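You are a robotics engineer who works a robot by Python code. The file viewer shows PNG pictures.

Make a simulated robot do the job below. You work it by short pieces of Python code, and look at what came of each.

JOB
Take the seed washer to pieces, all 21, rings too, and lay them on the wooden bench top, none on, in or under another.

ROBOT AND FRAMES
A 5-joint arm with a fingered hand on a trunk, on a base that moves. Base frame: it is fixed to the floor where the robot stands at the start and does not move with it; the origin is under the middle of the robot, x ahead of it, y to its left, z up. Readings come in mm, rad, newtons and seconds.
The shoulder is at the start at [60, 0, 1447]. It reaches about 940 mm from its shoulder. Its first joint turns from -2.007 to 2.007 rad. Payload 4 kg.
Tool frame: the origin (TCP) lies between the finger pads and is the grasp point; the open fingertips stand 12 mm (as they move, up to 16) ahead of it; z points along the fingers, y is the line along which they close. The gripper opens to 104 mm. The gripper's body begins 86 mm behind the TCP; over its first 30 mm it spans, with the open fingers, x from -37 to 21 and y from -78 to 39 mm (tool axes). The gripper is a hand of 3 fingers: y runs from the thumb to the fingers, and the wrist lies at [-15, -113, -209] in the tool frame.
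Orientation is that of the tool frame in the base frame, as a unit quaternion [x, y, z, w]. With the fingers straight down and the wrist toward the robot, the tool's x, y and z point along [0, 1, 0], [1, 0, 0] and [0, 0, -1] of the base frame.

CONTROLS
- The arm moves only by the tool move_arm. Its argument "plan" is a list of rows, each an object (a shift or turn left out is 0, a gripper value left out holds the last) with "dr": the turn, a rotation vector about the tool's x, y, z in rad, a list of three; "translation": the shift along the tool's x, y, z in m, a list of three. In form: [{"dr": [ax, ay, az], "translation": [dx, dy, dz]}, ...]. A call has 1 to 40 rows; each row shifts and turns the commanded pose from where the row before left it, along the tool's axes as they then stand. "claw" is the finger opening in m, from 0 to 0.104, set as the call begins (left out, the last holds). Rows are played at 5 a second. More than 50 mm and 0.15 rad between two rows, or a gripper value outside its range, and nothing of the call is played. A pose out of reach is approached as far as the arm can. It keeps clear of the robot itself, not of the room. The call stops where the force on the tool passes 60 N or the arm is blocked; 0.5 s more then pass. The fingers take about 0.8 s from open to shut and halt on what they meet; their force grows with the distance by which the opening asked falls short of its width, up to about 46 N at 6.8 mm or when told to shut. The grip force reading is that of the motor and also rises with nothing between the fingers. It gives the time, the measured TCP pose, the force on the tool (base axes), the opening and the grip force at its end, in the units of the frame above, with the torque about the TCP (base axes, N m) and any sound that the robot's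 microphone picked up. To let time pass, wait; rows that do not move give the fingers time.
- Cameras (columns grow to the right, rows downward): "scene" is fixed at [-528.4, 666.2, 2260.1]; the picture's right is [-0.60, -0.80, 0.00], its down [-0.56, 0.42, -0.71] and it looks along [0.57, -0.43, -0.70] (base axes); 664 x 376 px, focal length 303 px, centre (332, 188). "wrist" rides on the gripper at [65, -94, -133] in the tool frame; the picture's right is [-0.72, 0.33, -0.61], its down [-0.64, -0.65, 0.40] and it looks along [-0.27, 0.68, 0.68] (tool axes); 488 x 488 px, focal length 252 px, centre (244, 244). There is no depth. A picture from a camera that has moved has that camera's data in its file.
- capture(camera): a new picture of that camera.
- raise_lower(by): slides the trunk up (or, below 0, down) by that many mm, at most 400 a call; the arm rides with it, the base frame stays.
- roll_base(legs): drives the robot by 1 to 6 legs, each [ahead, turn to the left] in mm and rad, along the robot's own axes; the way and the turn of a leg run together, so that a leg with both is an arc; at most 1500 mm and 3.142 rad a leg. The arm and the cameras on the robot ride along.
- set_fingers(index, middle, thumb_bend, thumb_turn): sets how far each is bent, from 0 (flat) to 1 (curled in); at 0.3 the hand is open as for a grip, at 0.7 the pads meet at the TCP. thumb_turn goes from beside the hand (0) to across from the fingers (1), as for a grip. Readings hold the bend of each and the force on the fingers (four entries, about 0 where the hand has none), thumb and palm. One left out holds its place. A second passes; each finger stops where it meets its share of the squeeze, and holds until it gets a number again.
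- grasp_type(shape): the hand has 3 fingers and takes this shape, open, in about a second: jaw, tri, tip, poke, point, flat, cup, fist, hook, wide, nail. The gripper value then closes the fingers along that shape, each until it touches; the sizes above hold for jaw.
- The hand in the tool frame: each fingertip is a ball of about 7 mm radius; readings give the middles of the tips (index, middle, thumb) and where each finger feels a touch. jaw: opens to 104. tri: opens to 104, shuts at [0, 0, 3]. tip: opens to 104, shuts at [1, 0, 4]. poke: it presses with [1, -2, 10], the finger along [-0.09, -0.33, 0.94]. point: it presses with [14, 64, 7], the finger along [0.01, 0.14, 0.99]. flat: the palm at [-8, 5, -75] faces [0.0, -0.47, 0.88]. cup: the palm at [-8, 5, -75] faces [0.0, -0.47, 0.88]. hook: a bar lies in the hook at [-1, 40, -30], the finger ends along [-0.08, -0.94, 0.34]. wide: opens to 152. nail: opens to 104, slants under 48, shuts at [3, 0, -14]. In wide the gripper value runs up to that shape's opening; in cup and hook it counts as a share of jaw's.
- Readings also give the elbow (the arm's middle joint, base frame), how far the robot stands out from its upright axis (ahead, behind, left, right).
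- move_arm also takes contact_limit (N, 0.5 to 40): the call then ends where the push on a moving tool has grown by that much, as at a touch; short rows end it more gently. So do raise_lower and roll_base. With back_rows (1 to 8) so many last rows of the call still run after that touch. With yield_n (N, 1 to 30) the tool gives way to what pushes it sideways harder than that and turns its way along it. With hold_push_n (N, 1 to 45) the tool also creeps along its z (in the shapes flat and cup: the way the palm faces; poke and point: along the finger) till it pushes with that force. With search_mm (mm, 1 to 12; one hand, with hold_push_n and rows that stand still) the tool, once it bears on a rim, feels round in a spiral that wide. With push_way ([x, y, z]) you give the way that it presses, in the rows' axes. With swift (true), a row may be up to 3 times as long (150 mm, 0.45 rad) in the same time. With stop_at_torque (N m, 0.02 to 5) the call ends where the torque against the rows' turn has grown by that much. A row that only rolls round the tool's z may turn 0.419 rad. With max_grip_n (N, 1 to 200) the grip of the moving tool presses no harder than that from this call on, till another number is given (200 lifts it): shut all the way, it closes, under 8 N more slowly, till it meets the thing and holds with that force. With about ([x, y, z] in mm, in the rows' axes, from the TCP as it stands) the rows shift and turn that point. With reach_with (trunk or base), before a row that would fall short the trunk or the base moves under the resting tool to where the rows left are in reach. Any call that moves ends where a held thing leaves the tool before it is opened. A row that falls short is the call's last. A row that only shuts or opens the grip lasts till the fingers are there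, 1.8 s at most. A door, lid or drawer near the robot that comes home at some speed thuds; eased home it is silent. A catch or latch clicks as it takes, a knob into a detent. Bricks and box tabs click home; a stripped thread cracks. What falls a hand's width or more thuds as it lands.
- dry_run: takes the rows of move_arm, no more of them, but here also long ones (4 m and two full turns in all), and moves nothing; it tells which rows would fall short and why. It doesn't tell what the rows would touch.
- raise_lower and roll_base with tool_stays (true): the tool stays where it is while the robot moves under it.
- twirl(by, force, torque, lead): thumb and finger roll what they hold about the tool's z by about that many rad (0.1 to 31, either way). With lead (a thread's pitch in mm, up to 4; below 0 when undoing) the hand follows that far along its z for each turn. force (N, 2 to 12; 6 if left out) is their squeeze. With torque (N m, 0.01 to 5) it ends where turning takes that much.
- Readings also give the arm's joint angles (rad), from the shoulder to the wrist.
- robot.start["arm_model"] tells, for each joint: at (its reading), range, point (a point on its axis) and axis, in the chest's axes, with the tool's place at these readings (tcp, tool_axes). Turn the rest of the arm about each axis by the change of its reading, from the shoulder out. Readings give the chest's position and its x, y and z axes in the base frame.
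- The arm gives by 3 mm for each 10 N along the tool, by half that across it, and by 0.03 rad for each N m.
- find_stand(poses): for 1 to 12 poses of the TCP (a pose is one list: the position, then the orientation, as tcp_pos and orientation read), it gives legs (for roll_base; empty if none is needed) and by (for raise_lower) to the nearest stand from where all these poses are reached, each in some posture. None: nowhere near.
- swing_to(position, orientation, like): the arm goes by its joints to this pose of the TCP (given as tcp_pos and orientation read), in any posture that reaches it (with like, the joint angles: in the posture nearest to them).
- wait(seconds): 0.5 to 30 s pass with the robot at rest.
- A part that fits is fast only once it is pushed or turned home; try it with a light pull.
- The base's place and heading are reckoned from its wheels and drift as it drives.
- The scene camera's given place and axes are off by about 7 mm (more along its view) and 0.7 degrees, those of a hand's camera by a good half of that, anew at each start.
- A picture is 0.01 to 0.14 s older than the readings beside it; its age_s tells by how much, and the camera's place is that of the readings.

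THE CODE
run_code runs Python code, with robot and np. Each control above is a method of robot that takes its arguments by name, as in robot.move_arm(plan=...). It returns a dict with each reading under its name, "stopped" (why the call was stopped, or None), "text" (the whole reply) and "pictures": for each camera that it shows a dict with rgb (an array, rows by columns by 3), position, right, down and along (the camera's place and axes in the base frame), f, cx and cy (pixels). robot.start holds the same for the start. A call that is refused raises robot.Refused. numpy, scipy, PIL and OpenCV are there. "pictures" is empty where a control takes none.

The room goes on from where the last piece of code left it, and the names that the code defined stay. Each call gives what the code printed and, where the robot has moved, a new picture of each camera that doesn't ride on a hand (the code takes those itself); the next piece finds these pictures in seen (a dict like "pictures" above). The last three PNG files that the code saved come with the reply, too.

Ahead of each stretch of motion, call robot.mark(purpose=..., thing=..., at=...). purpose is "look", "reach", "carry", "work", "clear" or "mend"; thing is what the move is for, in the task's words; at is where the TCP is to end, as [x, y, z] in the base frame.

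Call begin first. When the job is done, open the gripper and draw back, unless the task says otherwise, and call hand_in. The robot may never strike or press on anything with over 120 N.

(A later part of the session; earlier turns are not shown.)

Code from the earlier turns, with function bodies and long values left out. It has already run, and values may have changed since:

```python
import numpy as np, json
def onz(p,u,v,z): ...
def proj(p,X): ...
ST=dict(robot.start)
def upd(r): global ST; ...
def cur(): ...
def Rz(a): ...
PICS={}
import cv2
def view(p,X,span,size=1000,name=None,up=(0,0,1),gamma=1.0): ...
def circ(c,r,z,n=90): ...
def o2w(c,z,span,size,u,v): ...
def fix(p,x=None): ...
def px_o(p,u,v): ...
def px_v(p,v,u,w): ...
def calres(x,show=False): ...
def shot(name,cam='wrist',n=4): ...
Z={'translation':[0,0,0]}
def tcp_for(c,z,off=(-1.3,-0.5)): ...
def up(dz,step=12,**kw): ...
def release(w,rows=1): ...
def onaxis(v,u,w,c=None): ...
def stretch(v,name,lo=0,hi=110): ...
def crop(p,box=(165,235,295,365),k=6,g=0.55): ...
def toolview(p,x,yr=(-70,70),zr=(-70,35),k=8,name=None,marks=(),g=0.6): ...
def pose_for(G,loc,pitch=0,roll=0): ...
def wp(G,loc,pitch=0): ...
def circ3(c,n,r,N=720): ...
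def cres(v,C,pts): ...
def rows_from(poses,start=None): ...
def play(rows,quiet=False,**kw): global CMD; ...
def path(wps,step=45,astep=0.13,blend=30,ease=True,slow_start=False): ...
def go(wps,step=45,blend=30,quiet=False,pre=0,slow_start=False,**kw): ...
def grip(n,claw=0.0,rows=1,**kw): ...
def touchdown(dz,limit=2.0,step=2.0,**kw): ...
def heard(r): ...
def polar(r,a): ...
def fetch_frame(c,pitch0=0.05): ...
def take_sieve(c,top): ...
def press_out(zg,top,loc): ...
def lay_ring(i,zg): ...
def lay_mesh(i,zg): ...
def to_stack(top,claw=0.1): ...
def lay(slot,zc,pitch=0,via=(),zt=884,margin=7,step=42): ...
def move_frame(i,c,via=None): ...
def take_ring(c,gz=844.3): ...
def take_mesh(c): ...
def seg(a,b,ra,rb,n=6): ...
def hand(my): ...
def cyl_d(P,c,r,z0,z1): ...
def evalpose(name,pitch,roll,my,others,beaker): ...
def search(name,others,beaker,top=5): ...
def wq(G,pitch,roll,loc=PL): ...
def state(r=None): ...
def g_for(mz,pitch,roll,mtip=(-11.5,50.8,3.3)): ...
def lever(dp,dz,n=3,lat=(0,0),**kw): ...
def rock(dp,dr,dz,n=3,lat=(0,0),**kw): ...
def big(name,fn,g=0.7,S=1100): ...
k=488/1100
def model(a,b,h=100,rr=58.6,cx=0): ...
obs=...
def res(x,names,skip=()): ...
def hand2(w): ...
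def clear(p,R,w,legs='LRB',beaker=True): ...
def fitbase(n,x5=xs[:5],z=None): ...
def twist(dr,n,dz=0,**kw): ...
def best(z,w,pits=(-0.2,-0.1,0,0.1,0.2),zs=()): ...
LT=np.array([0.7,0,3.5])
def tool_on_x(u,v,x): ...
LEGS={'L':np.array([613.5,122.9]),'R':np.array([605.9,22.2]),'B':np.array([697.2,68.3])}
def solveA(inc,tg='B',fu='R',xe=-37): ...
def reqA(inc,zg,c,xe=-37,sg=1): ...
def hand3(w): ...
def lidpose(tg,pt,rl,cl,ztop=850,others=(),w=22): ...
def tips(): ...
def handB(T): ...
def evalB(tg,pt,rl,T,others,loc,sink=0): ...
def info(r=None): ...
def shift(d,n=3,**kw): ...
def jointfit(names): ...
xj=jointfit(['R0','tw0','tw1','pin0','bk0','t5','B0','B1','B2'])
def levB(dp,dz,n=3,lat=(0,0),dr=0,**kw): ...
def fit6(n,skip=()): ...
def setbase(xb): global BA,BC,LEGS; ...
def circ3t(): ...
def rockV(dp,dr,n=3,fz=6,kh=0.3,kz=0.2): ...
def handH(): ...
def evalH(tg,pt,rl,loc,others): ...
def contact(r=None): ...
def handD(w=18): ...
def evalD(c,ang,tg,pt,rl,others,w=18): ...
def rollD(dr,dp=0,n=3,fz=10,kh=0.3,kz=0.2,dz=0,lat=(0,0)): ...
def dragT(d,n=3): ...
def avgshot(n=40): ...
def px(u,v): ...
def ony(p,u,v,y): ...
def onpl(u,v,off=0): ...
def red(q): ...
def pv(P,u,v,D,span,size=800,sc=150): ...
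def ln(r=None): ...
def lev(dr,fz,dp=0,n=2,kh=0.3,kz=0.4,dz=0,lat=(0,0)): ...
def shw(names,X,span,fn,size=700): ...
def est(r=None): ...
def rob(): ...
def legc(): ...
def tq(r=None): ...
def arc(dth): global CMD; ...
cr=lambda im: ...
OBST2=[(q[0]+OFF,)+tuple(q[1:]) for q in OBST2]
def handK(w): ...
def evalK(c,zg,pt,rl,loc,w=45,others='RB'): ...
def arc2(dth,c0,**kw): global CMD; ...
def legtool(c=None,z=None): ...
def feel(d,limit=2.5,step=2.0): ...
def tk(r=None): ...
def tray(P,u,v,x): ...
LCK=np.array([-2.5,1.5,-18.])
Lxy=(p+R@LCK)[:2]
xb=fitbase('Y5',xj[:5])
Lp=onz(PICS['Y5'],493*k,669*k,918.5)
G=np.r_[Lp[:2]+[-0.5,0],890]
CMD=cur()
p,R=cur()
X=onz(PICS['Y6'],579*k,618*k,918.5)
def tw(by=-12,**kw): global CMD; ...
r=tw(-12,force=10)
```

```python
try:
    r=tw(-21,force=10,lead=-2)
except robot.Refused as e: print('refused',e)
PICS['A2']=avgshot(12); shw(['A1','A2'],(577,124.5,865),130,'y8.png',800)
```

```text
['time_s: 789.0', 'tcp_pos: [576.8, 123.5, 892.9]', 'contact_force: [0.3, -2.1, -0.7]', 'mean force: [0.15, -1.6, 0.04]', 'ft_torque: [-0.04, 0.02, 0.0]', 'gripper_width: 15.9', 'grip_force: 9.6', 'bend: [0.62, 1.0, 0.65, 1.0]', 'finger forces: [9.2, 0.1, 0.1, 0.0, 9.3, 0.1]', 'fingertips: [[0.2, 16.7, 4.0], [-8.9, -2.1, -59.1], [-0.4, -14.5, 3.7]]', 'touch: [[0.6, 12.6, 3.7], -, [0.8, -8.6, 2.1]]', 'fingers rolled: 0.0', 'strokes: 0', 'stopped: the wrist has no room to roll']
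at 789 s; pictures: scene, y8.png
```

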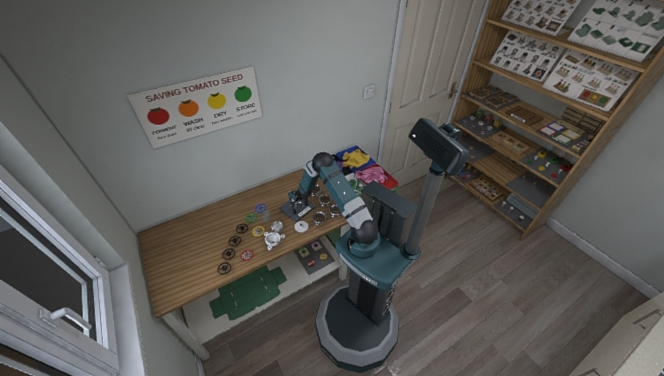

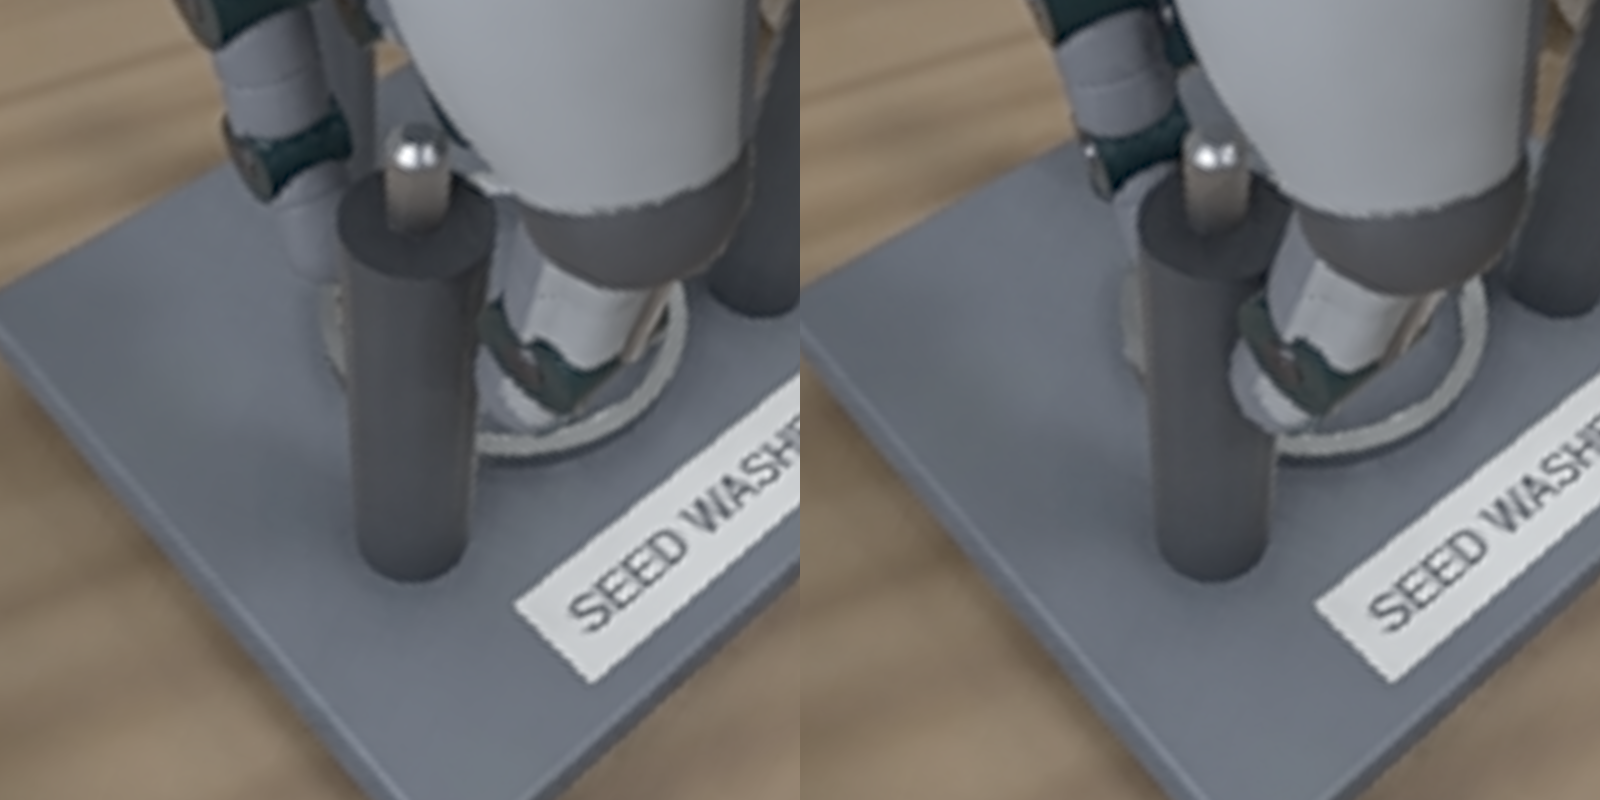

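```python
def pull(dz=2.5):
    global CMD
    p,R=CMD; r=play(rows_from([(p+[0,0,dz],R)])+[Z],quiet=True); F=r.get('mean force',r['contact_force']); z=cur()[0][2]
    print('pull: F',F,r['contact_force'],'dz %.1f'%(z-p[2]),heard(r)); CMD=(p+[0,0,dz],R); return r
CMD=cur(); r=pull(3)
```

```text
pull: F [0.9, -1.0, -6.2] [0.9, -1.0, -6.2] dz 1.8 []
at 790 s; pictures: scene
```

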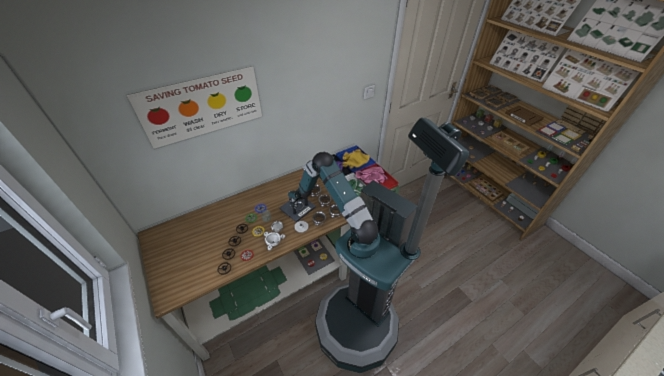

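```python
def pinz(P,c,guess):
    # height of the pin's glint on the upright line through c
    zs=np.arange(guess-8,guess+12,0.1); im=cv2.GaussianBlur(np.asarray(P['rgb'],np.float32).mean(2),(0,0),1.0)
    uv=proj(P,np.r_[c,guess]); u0,v0=int(uv[0]),int(uv[1]); w=im[v0-9:v0+10,u0-9:u0+10]; w=np.clip(w-0.75*w.max(),0,None)
    vv,uu=np.mgrid[v0-9:v0+10,u0-9:u0+10]; g=np.array([(uu*w).sum(),(vv*w).sum()])/w.sum()+0.5
    U=np.array([proj(P,np.r_[c,z]) for z in zs]); return zs[np.linalg.norm(U-g,axis=1).argmin()].round(1)
cL=np.array([575.5,124.7])
print([pinz(PICS[n],cL,919) for n in ('A0','A1','A2')])
r=tw(-3.5,force=10)
PICS['A3']=avgshot(12); print(pinz(PICS['A3'],cL,921)); shw(['A2','A3'],(577,124.5,865),130,'y9.png',800)
```

```text
[np.float64(917.2), np.float64(919.3), np.float64(919.1)]
['time_s: 804.5', 'tcp_pos: [575.4, 122.8, 896.7]', 'contact_force: [1.0, -0.2, 0.3]', 'ft_torque: [-0.01, -0.03, 0.01]', 'gripper_width: 22.7', 'grip_force: 0.1', 'bend: [0.58, 0.96, 0.62, 1.0]', 'finger forces: [0.0, 0.0, 0.0, 0.0, 0.0, 0.0]', 'fingertips: [[1.3, 21.1, 5.1], [-9.0, -3.3, -51.5], [-1.8, -19.1, 3.3]]', 'fingers rolled: -3.491', 'strokes: 7']
920.2
at 805 s; pictures: scene, y9.png
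```

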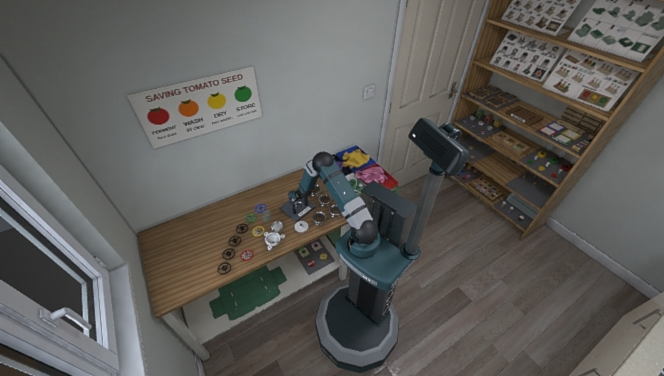

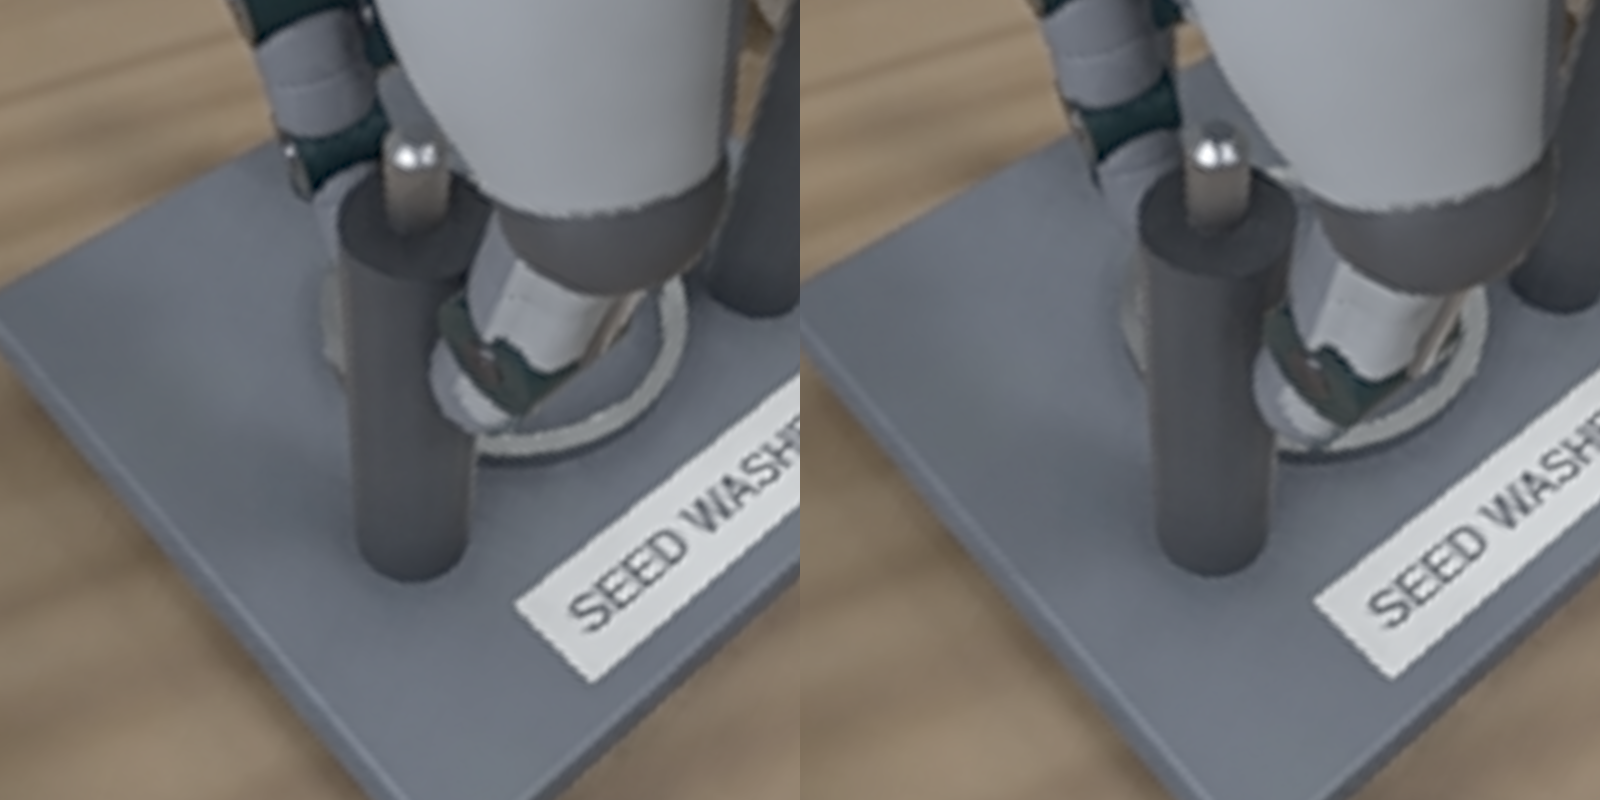

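```python
p,R=cur(); CMD=(p,R)
X=onz(PICS['A3'],*proj(PICS['A3'],np.r_[cL,920.2]),920.2); 
G=np.array([575.7,124.5,916.0])
r=go([wq(G,0,0,(0.2,0,3.7))],step=10,claw=0.024,quiet=True); info(r)
PICS['A4']=avgshot(8); z0=pinz(PICS['A4'],cL,920); print(z0)
r=tw(-8,force=10)
PICS['A5']=avgshot(8); print(pinz(PICS['A5'],cL,921)); shw(['A4','A5'],(577,124.5,875),140,'z3.png',800)
```

```text
pinch [575.9 125.9 915.1] pr [-0.004 -0.006] F [0.6, 0.9, 0.6] T [0.01, 0.02, -0.02] ff [0.1, 0.0, 0.0, 0.0, 0.0, 0.0] [] 
    tips [[595.0, 127.4, 912.9], [572.9, 116.1, 965.3], [555.7, 124.6, 915.7]] [[1.4, 19.2, 5.6], [-9.0, -3.6, -46.7], [0.3, -20.2, 3.0]] [0.6, 0.93, 0.61, 1.0]
922.8
['time_s: 813.4', 'tcp_pos: [577.9, 124.1, 920.4]', 'contact_force: [0.1, 1.4, 1.4]', 'mean force: [2.41, 0.96, 0.39]', 'ft_torque: [0.0, -0.02, 0.0]', 'gripper_width: 0.1', 'grip_force: 0.0', 'bend: [0.63, 0.95, 0.67, 1.0]', 'finger forces: [1.7, 0.0, 0.1, 0.1, 0.0, 0.0]', 'fingertips: [[6.7, 9.0, 5.9], [-9.4, -3.8, -49.9], [-5.0, -12.1, 3.1]]', 'touch: [[4.1, 7.1, 8.8], -, -]', 'fingers rolled: -1.152', 'strokes: 2', 'stopped: it turns too hard, or the strokes slip, at about 0.03 N m']
922.8
at 814 s; pictures: scene, z3.png
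```

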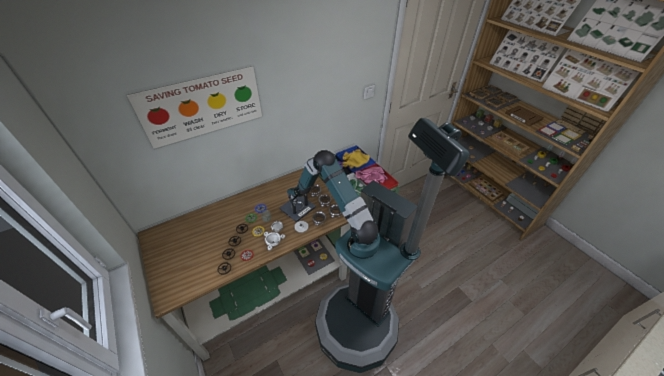

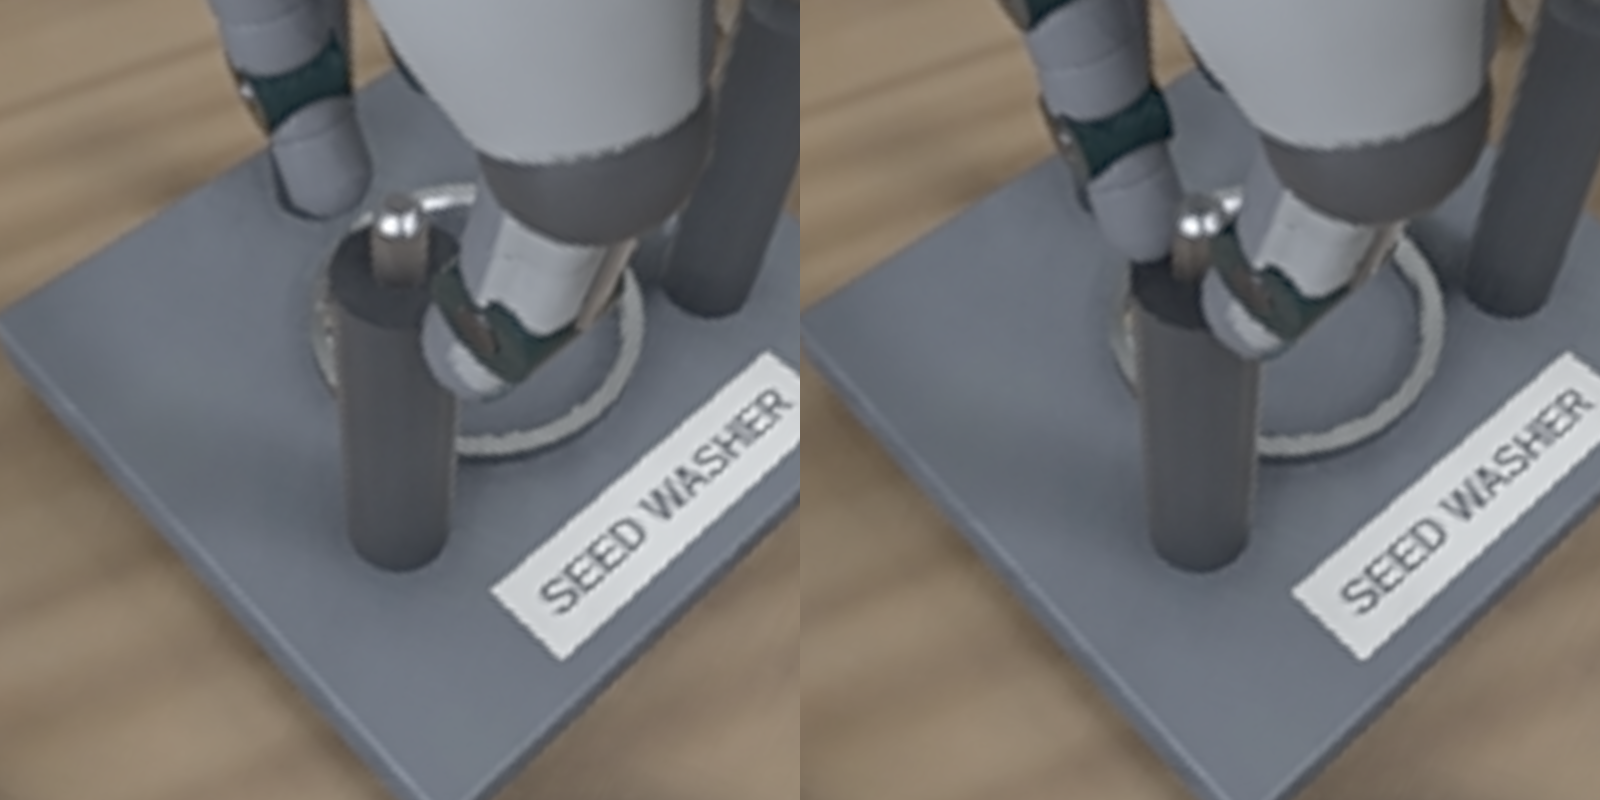

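```python
CMD=cur()
r=go([wq([575.7,124.3,896],0,0,(0.2,0,3.7))],pre=2,step=10,claw=0.034,quiet=True); info(r)
PICS['A4']=avgshot(8); print(pinz(PICS['A4'],cL,920))
r=tw(-5.5,force=10)
PICS['A5']=avgshot(8); print(pinz(PICS['A5'],cL,921)); shw(['A4','A5'],(577,124.5,870),135,'z4.png',800)
```

```text
pinch [574.6 123.8 894.6] pr [0.001 0.001] F [-0.4, 0.3, -0.2] T [0.0, 0.04, -0.01] ff [0.0, 0.1, 0.1, 0.1, 0.0, 0.0] [] 
    tips [[599.3, 124.1, 893.8], [570.9, 113.8, 945.0], [549.0, 122.4, 895.2]] [[0.2, 24.7, 4.3], [-9.1, -3.9, -46.9], [0.2, -25.6, 2.9]] [0.56, 0.93, 0.56, 1.0]
920.8
['time_s: 837.3', 'tcp_pos: [574.7, 124.7, 899.4]', 'contact_force: [-0.9, 0.9, -1.2]', 'mean force: [0.83, -0.06, -0.02]', 'ft_torque: [-0.03, 0.0, 0.02]', 'gripper_width: 26.1', 'grip_force: 0.1', 'bend: [0.57, 0.95, 0.61, 1.0]', 'finger forces: [0.0, 0.0, 0.1, 0.0, 0.0, 0.0]', 'fingertips: [[0.4, 23.3, 4.3], [-8.3, -3.9, -51.1], [-0.1, -18.6, 3.1]]', 'fingers rolled: -5.55', 'strokes: 9']
921.5
at 837 s; pictures: scene, z4.png
```

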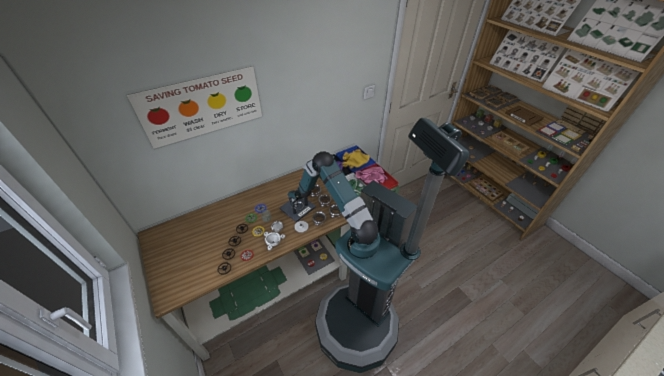

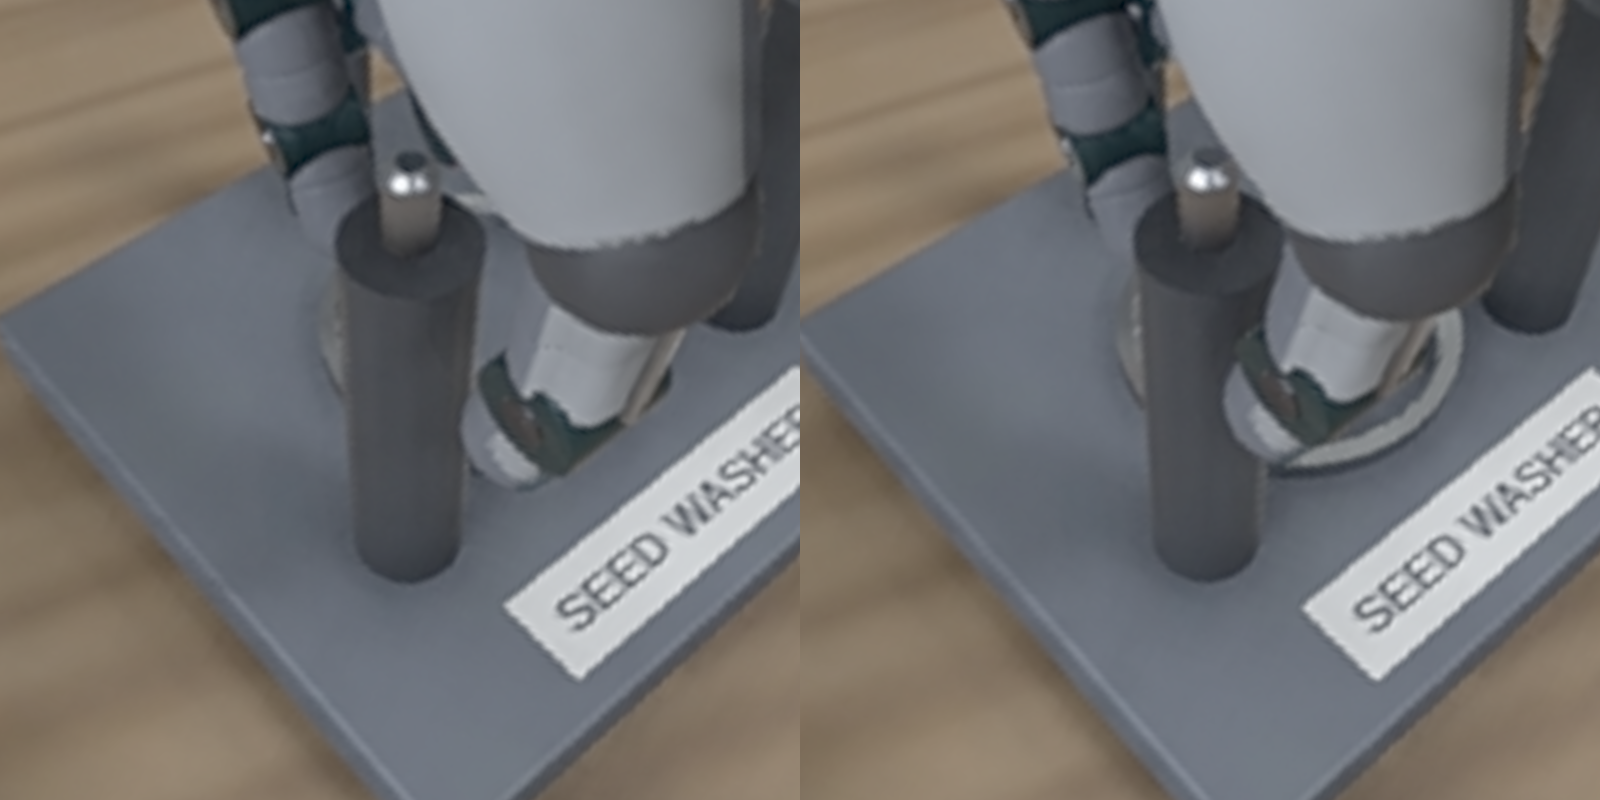

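```python
CMD=cur(); r=grip(9,rows=2); CMD=cur(); r=pull(2.5)
```

```text
{'time_s': 838.4, 'stopped': None, 'tcp_pos': [574.7, 124.7, 899.3], 'contact_force': [0.1, -0.6, 0.5], 'ft_torque': [-0.01, -0.01, 0.05], 'gripper_width': 19.5, 'grip_force': 9.0, 'finger forces': [7.7, 0.1, 0.0, 0.1, 7.6, 0.1]}
   tips [[0.8, 15.4, 3.1], [-9.6, -3.6, -51.2], [0.0, -15.3, 2.4]] touch [[0.7, 12.6, 3.8], None, [1.5, -9.6, 1.9]]
pull: F [0.1, 0.2, -0.2] [0.1, 0.2, -0.2] dz 2.0 []
at 839 s; pictures: scene
```

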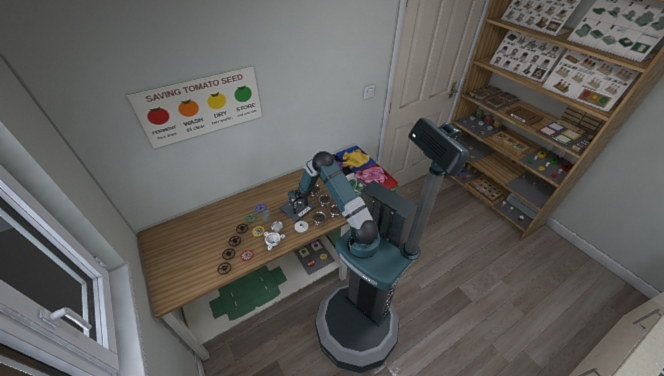

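```python
robot.mark(purpose='carry',thing='leg',at=[805,165,880])
p,R=CMD
r=play(rows_from([(p+[0,0,d],R) for d in (3,8,16,28,42,52,56)]),quiet=True); ln(r)
shot('Z0','wrist',n=8); big('Z0','z5.png')
```

```text
z 958.5 F [0.7, 0.2, 0.6] T [0.0, -0.02, 0.01] ff [7.6, 0.1, 0.1, 0.0, 7.7, 0.0] tipz [954.6, 1017.7, 956.1] [[0.9, 17.2, 4.0], [-9.2, -3.2, -59.2], [0.0, -15.3, 2.4]] []
at 841 s; pictures: scene, z5.png
```

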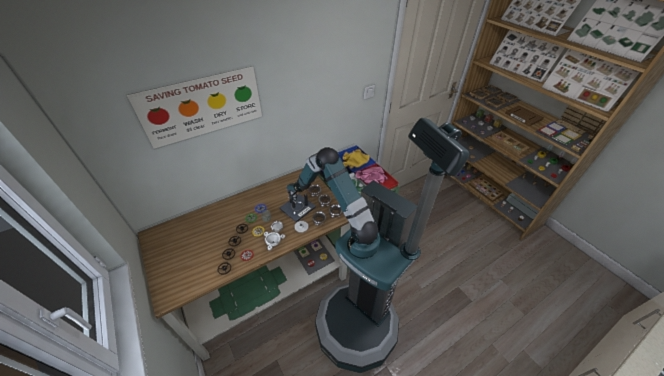

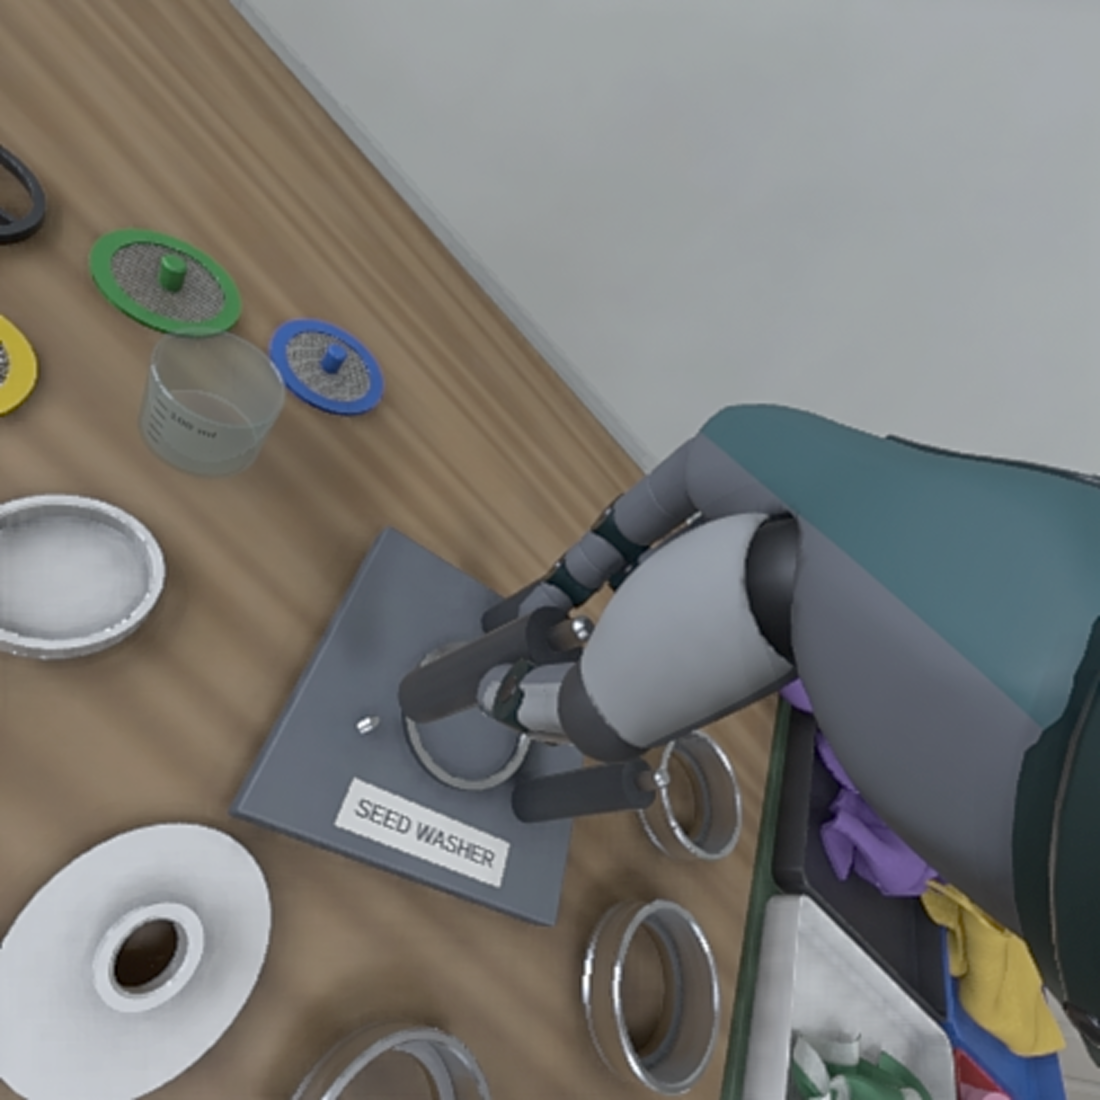

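```python
robot.mark(purpose='carry',thing='leg',at=[808,178,875])
r=go([[665,160,958,0,0],[808,178,945,0,0],[808,178,882,0,0]],blend=45,step=38,quiet=True); ln(r)
r=touchdown(12,limit=2,step=1.5,quiet=True); ln(r)
shot('Z1','wrist',n=6); view(PICS['Z1'],(808,178,850),140,size=800,name='z6.png',gamma=0.6);
```

```text
z 923.3 F [-0.2, -0.3, -0.7] T [0.01, 0.0, 0.0] ff [7.4, 0.0, 0.1, 0.0, 7.3, 0.0] tipz [919.7, 982.5, 920.9] [[0.7, 15.8, 3.6], [-9.2, -3.2, -59.2], [0.0, -15.3, 2.4]] [] 
z 913.5 F [0.1, -0.3, 0.2] T [-0.02, 0.01, -0.01] ff [7.5, 0.0, 0.0, 0.0, 7.4, 0.0] tipz [909.9, 972.7, 910.4] [[0.7, 15.8, 3.6], [-9.2, -3.2, -59.2], [0.7, -14.8, 3.1]] []
at 845 s; pictures: scene, z6.png
```

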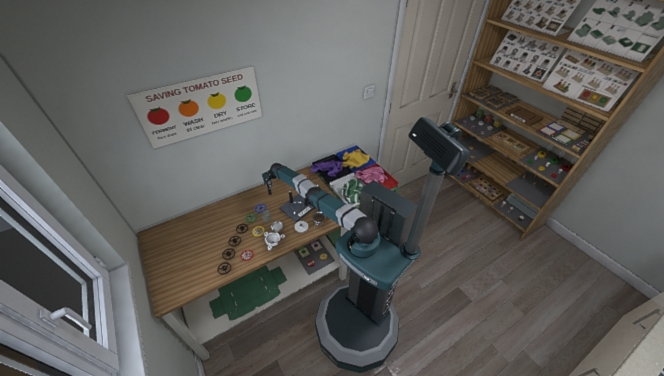

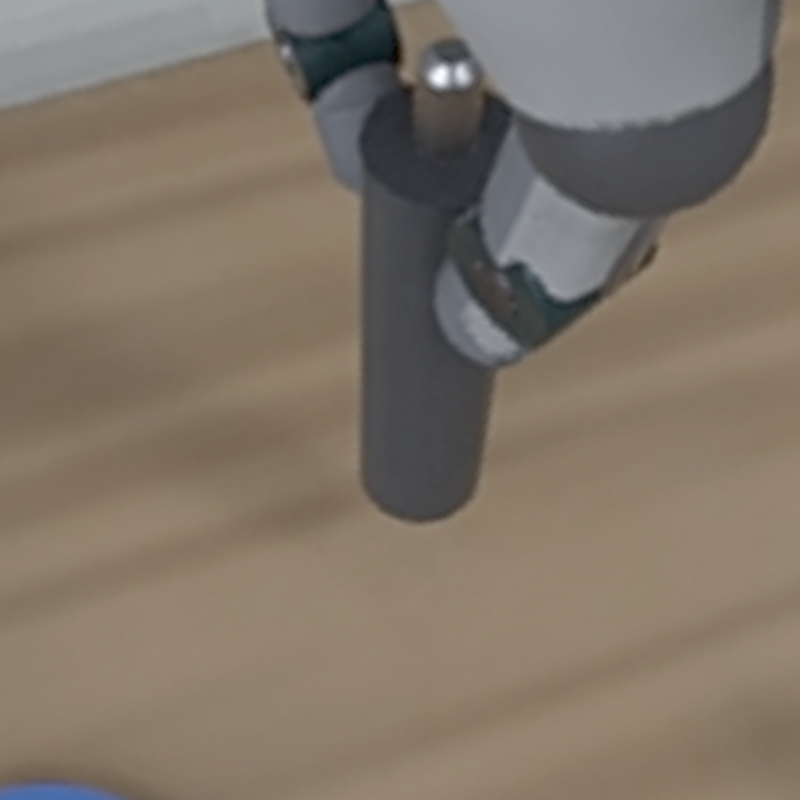

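```python
print(ST['text']); CMD=cur()
rows=path([[776,168,895,0,0],[776,168,874,0,0]],step=15,blend=10); print(robot.dry_run(plan=rows)['text'][:300])
```

```text
time_s: 845.3
tcp_pos: [796.7, 177.1, 913.5]
orientation: [0.674, 0.739, 0.001, -0.001]
contact_force: [0.1, -0.3, 0.2]
ft_torque: [-0.02, 0.01, -0.01]
gripper_width: 17.2
grip_force: 9.0
shape: tip
bend: [0.62, 1.0, 0.64, 1.0]
finger forces: [7.5, 0.0, 0.0, 0.0, 7.4, 0.0]
fingertips: [[0.7, 15.8, 3.6], [-9.2, -3.2, -59.2], [0.7, -14.8, 3.1]]
touch: [[-0.3, 12.4, 4.7], -, [1.2, -9.0, 2.8]]
joint angles: [1.674, 1.642, 0.0, 0.183, 0.0, 0.67, 0.002]
elbow: [334.8, 118.3, 1176.4]
joints allow a turn about the tool's z of: [0.0, 0.0]
trunk travel left (down, up): [-748.0, 242.0]
robot x, y, heading: [9.7, 28.9, 1.765]
stands out: [286.0, 286.0, 326.0, 844.0]
chest position: [11.8, 28.6, 1236.4]
chest axes: [[-0.1956, 0.9807, 0.0001], [-0.9807, -0.1956, 0.0002], [0.0002, 0.0, 1.0]]
every row is in reach
fingertips at the last pose, as now bent (base frame): [[793.0, 170.0, 869.0], [775.0, 159.0, 932.0], [762.0, 167.0, 870.0]]
at 845 s; pictures: scene
```

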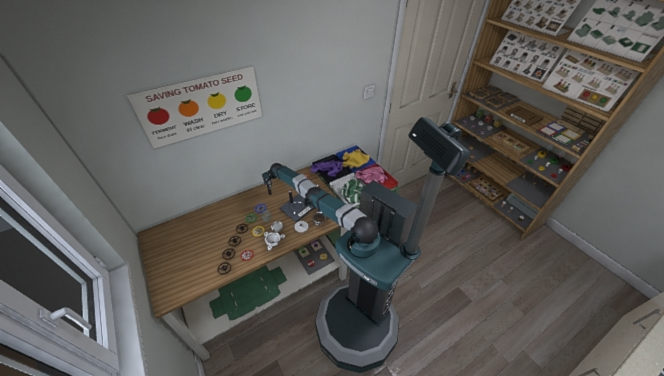

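```python
robot.mark(purpose='carry',thing='leg',at=[774,168,874])
r=go([[776,168,900,0,0],[774,168,881,0,0]],step=14,blend=10,quiet=True); ln(r)
r=touchdown(12,limit=2,step=1.5,quiet=True); ln(r)
shot('Z1','wrist',n=6); view(PICS['Z1'],(774,168,845),140,size=800,name='z7.png',gamma=0.6);
```

```text
z 881.8 F [-0.2, 0.0, 0.3] T [0.01, -0.01, 0.01] ff [7.5, 0.0, 0.0, 0.1, 7.7, 0.0] tipz [878.2, 941.0, 878.8] [[0.7, 15.8, 3.6], [-9.2, -3.2, -59.2], [1.5, -13.9, 3.0]] [] 
{'time_s': 848.4, 'stopped': "stopped in row 7: the force on the tool changed by as much as was asked; the commanded pose now lies on the row's line, as far along as the tool got", 'tcp_pos': [774.0, 166.9, 874.3], 'contact_force': [-0.2, 0.9, 1.3], 'ft_torque': [0.0, 0.01, 0.0], 'gripper_width': 17.2, 'grip_force': 8.4, 'finger forces': [7.8, 0.1, 0.0, 0.0, 7.8, 0.0]}
   err [-0.49  -0.855  5.02 ] tips [[0.7, 15.8, 3.6], [-9.2, -3.2, -59.2], [1.5, -13.9, 3.0]] touch [[-0.3, 11.7, 4.0], None, [1.0, -9.3, 3.5]] 
z 874.3 F [-0.2, 0.9, 1.3] T [0.0, 0.01, 0.0] ff [7.8, 0.1, 0.0, 0.0, 7.8, 0.0] tipz [870.7, 933.5, 871.3] [[0.7, 15.8, 3.6], [-9.2, -3.2, -59.2], [1.5, -13.9, 3.0]] [] stopped in row 7: the force on the tool changed by as much as was asked; the commanded pose now lies on the row's line, as far along as the tool got
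at 848 s; pictures: scene, z7.png
```

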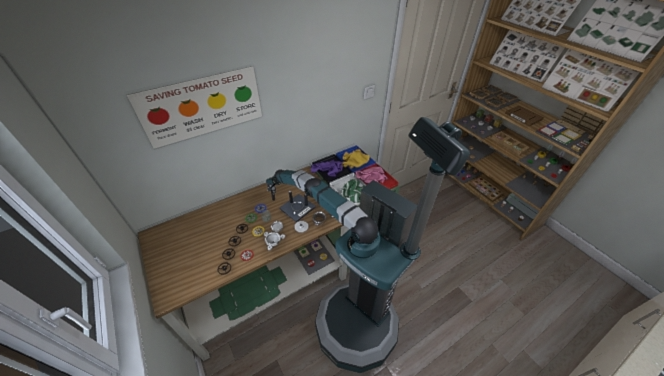

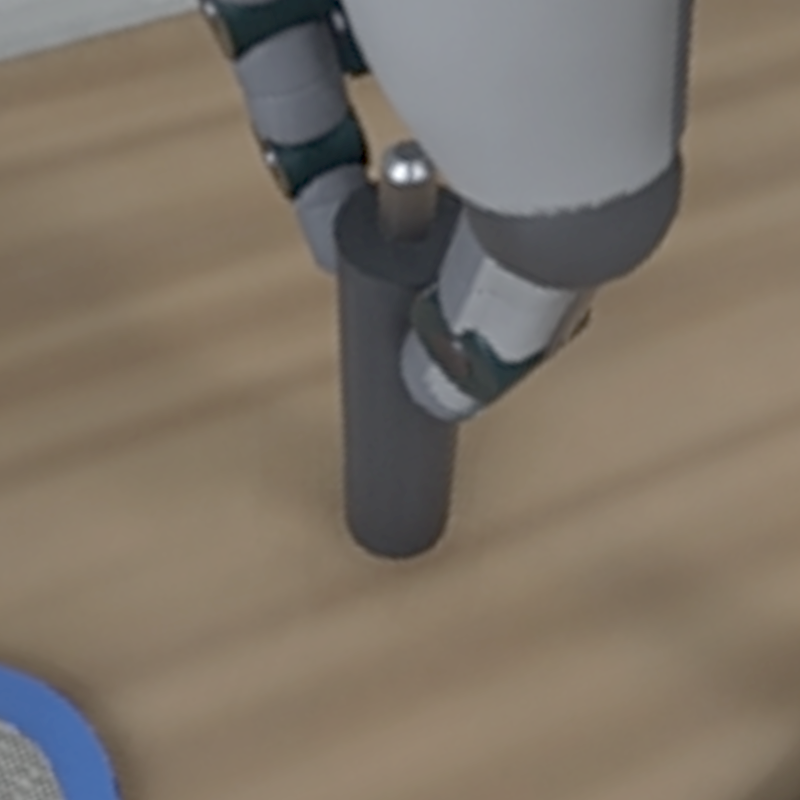

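```python
robot.mark(purpose='clear',thing='leg',at=[772,168,945])
CMD=cur(); p=CMD[0]
r=play([Z]*2,claw=0.042,quiet=True); r=upd(robot.wait(seconds=0.5)) if r['gripper_width']<30 else r; ln(r)
Rxy=np.array([596.,28.]); LKO=(-2.5,1,-10)
def drive_end(c,leg):
    a,t=leg; ch=a*np.sinc(t/2/np.pi); return np.r_[c[:2]+ch*np.array([np.cos(c[2]+t/2),np.sin(c[2]+t/2)]),c[2]+t]
def before(c0,c1,X):
    return c0[:2]+Rz(c0[2]-c1[2])[:2,:2]@(np.array(X)-c1[:2])
leg1=[147,-0.444]; c0=rob(); c1=drive_end(c0,leg1); Gb=before(c0,c1,Rxy); print(c1,Gb)
robot.mark(purpose='reach',thing='leg',at=[604,30,975])
r=go([[p[0]-1,p[1],935,0,0],[715,160,985,0.2,0.4],wq(np.r_[Gb,978],0.88,1.58,LKO)],blend=35,slow_start=True,quiet=True); ln(r)
r=upd(robot.roll_base(legs=[leg1])); CMD=cur(); print(rob(),r['tcp_pos'],r['stopped'])
shot('Q0','wrist',n=6); big('Q0','q0.png')
```

```text
z 873.8 F [0.1, 0.27, 0.42] T [-0.01, -0.01, -0.01] ff [0.0, 0.1, 0.1, 0.1, 0.0, 0.0] tipz [870.1, 921.3, 871.0] [[-0.3, 29.2, 3.7], [-9.1, -4.0, -47.5], [0.1, -28.9, 2.8]] [] 
[ 13.752 174.639   1.321] [598.483 146.586]
z 981.4 F [-0.3, -0.3, -0.6] T [0.01, 0.03, -0.03] ff [0.0, 0.0, 0.1, 0.0, 0.1, 0.0] tipz [980.0, 974.0, 982.4] [[-0.3, 29.2, 3.7], [-9.1, -4.0, -47.5], [0.1, -28.9, 2.8]] [] 
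[ 19.7   175.      1.335] [607.7, 37.4, 980.5] None
at 856 s; pictures: scene, q0.png
```

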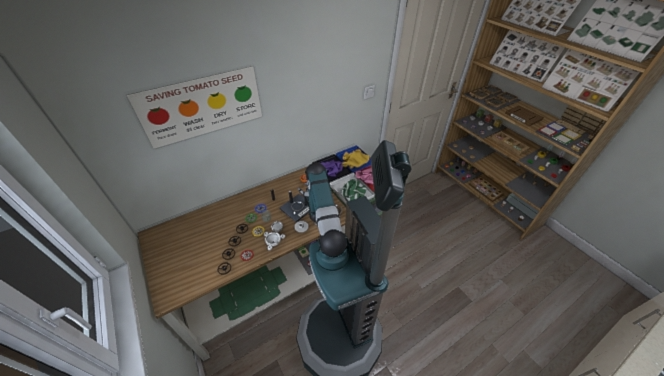

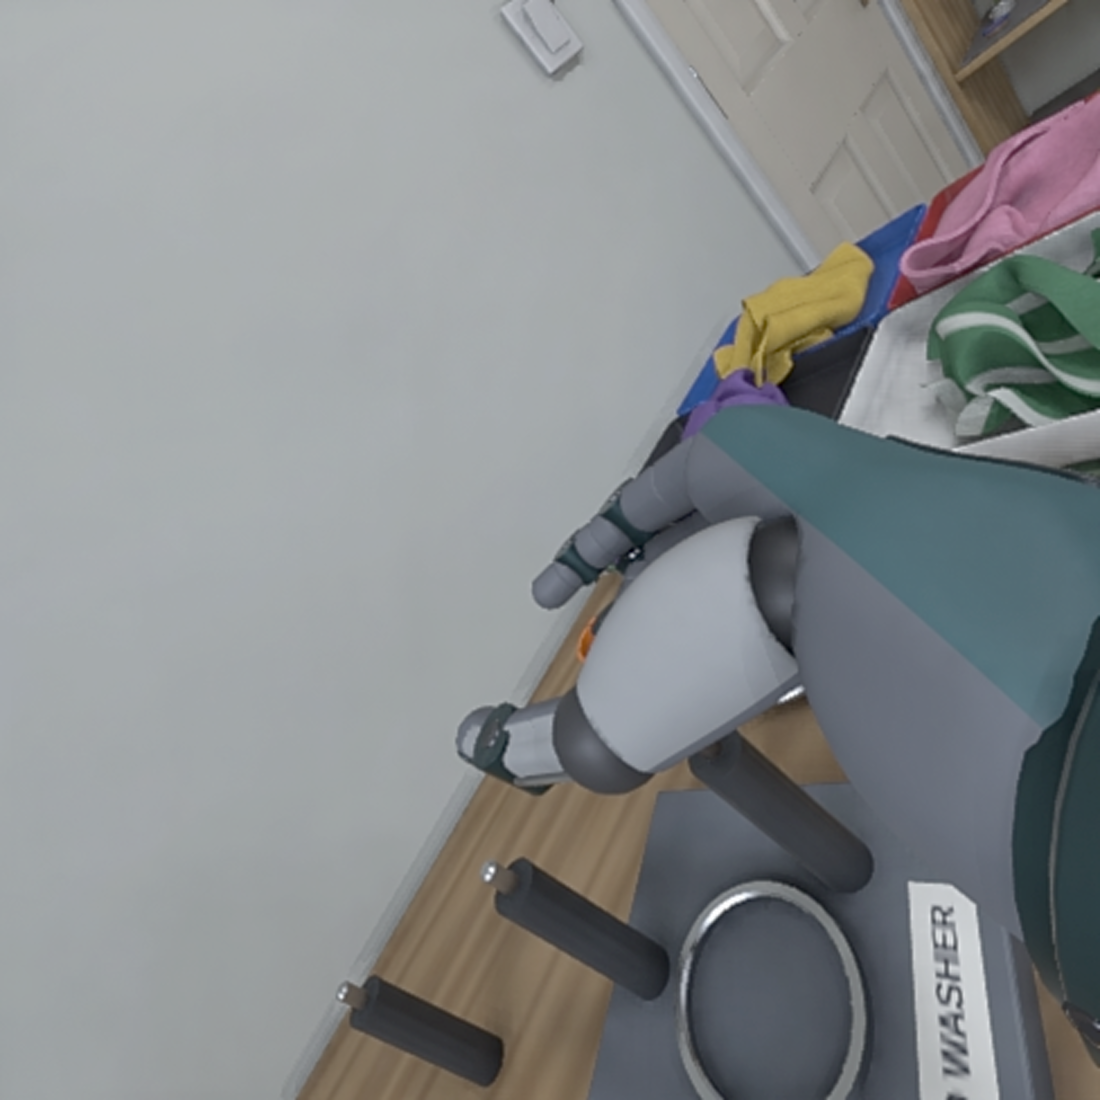

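```python
P=PICS['Q0']; print(onz(P,849*k,866*k,821), onz(P,716*k,756*k,903), 'B',onz(P,652*k,974*k,821), onz(P,488*k,871*k,918.5),'L',onz(P,492*k,1061*k,800))
Rxy=(onz(P,849*k,866*k,821)[:2]+onz(P,716*k,756*k,903)[:2])/2; Bxy=onz(P,652*k,974*k,821)[:2]
LEGS['R']=Rxy; LEGS['B']=Bxy
c=rob(); d=Rxy-c[:2]; hd=np.array([np.cos(c[2]),np.sin(c[2])]); print('ahead',d@hd,'right',d@np.array([hd[1],-hd[0]]))
S_,tag=handK(40)
for pt in (0.8,0.88):
  p,R=pose_for(np.r_[Rxy,884],(-2.5,1,-17),pt,1.58)
  for a in (0,0.2,0.4,0.5):
    Pw=np.r_[Rxy,0]+(p-np.r_[Rxy,0]+S_[:,:3]@R.T)@Rz(a).T; rad=S_[:,3]
    print(pt,a,[round(float((cyl_d(Pw,*q)-rad).min())) for q in OBST2[:4]+OBST2[-1:]],'B',round((cyl_d(Pw,Bxy,10,800,921)-rad).min()),Pw[-1].round())
```

```text
[595.198  31.052 821.   ] [596.83   31.304 903.   ] B [669.569  97.231 821.   ] [669.959  96.485 918.5  ] L [773.355 171.706 800.   ]
ahead -5.2050996345087785 right 593.9659984603793
0.8 0 [71, 43, 90, 21, 58] B 53 [381.  91. 899.]
0.8 0.2 [66, 37, 70, 21, 79] B 58 [373.  47. 899.]
0.8 0.4 [63, 35, 46, 21, 103] B 63 [375.   3. 899.]
0.8 0.5 [62, 35, 32, 21, 108] B 63 [379. -19. 899.]
0.88 0 [71, 41, 88, 9, 50] B 53 [381.  91. 881.]
0.88 0.2 [66, 36, 65, 9, 74] B 58 [373.  47. 881.]
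0.88 0.4 [63, 33, 36, 7, 98] B 63 [374.   3. 881.]
0.88 0.5 [62, 32, 20, 9, 105] B 64 [378. -19. 881.]
at 856 s; pictures: none, as the robot has not moved
```

```python
robot.mark(purpose='reach',thing='leg',at=[606,33,885])
r=go([wq(np.r_[Rxy,945],0.83,1.56,LKO),wq(np.r_[Rxy,884],0.82,1.56,(-2.5,1,-12))],step=30,blend=10,quiet=True); ln(r)
print(legtool(Rxy)); shot('Q1','wrist',n=6); big('Q1','q1.png')
```

```text
z 886.0 F [0.6, 0.0, 0.5] T [-0.02, 0.01, -0.01] ff [0.1, 0.0, 0.0, 0.0, 0.1, 0.0] tipz [883.8, 881.4, 887.4] [[-0.3, 29.2, 3.7], [-9.1, -4.0, -47.5], [0.1, -28.9, 2.8]] [] 
[ -2.5     0.247 -12.994]
at 858 s; pictures: scene, q1.png
```

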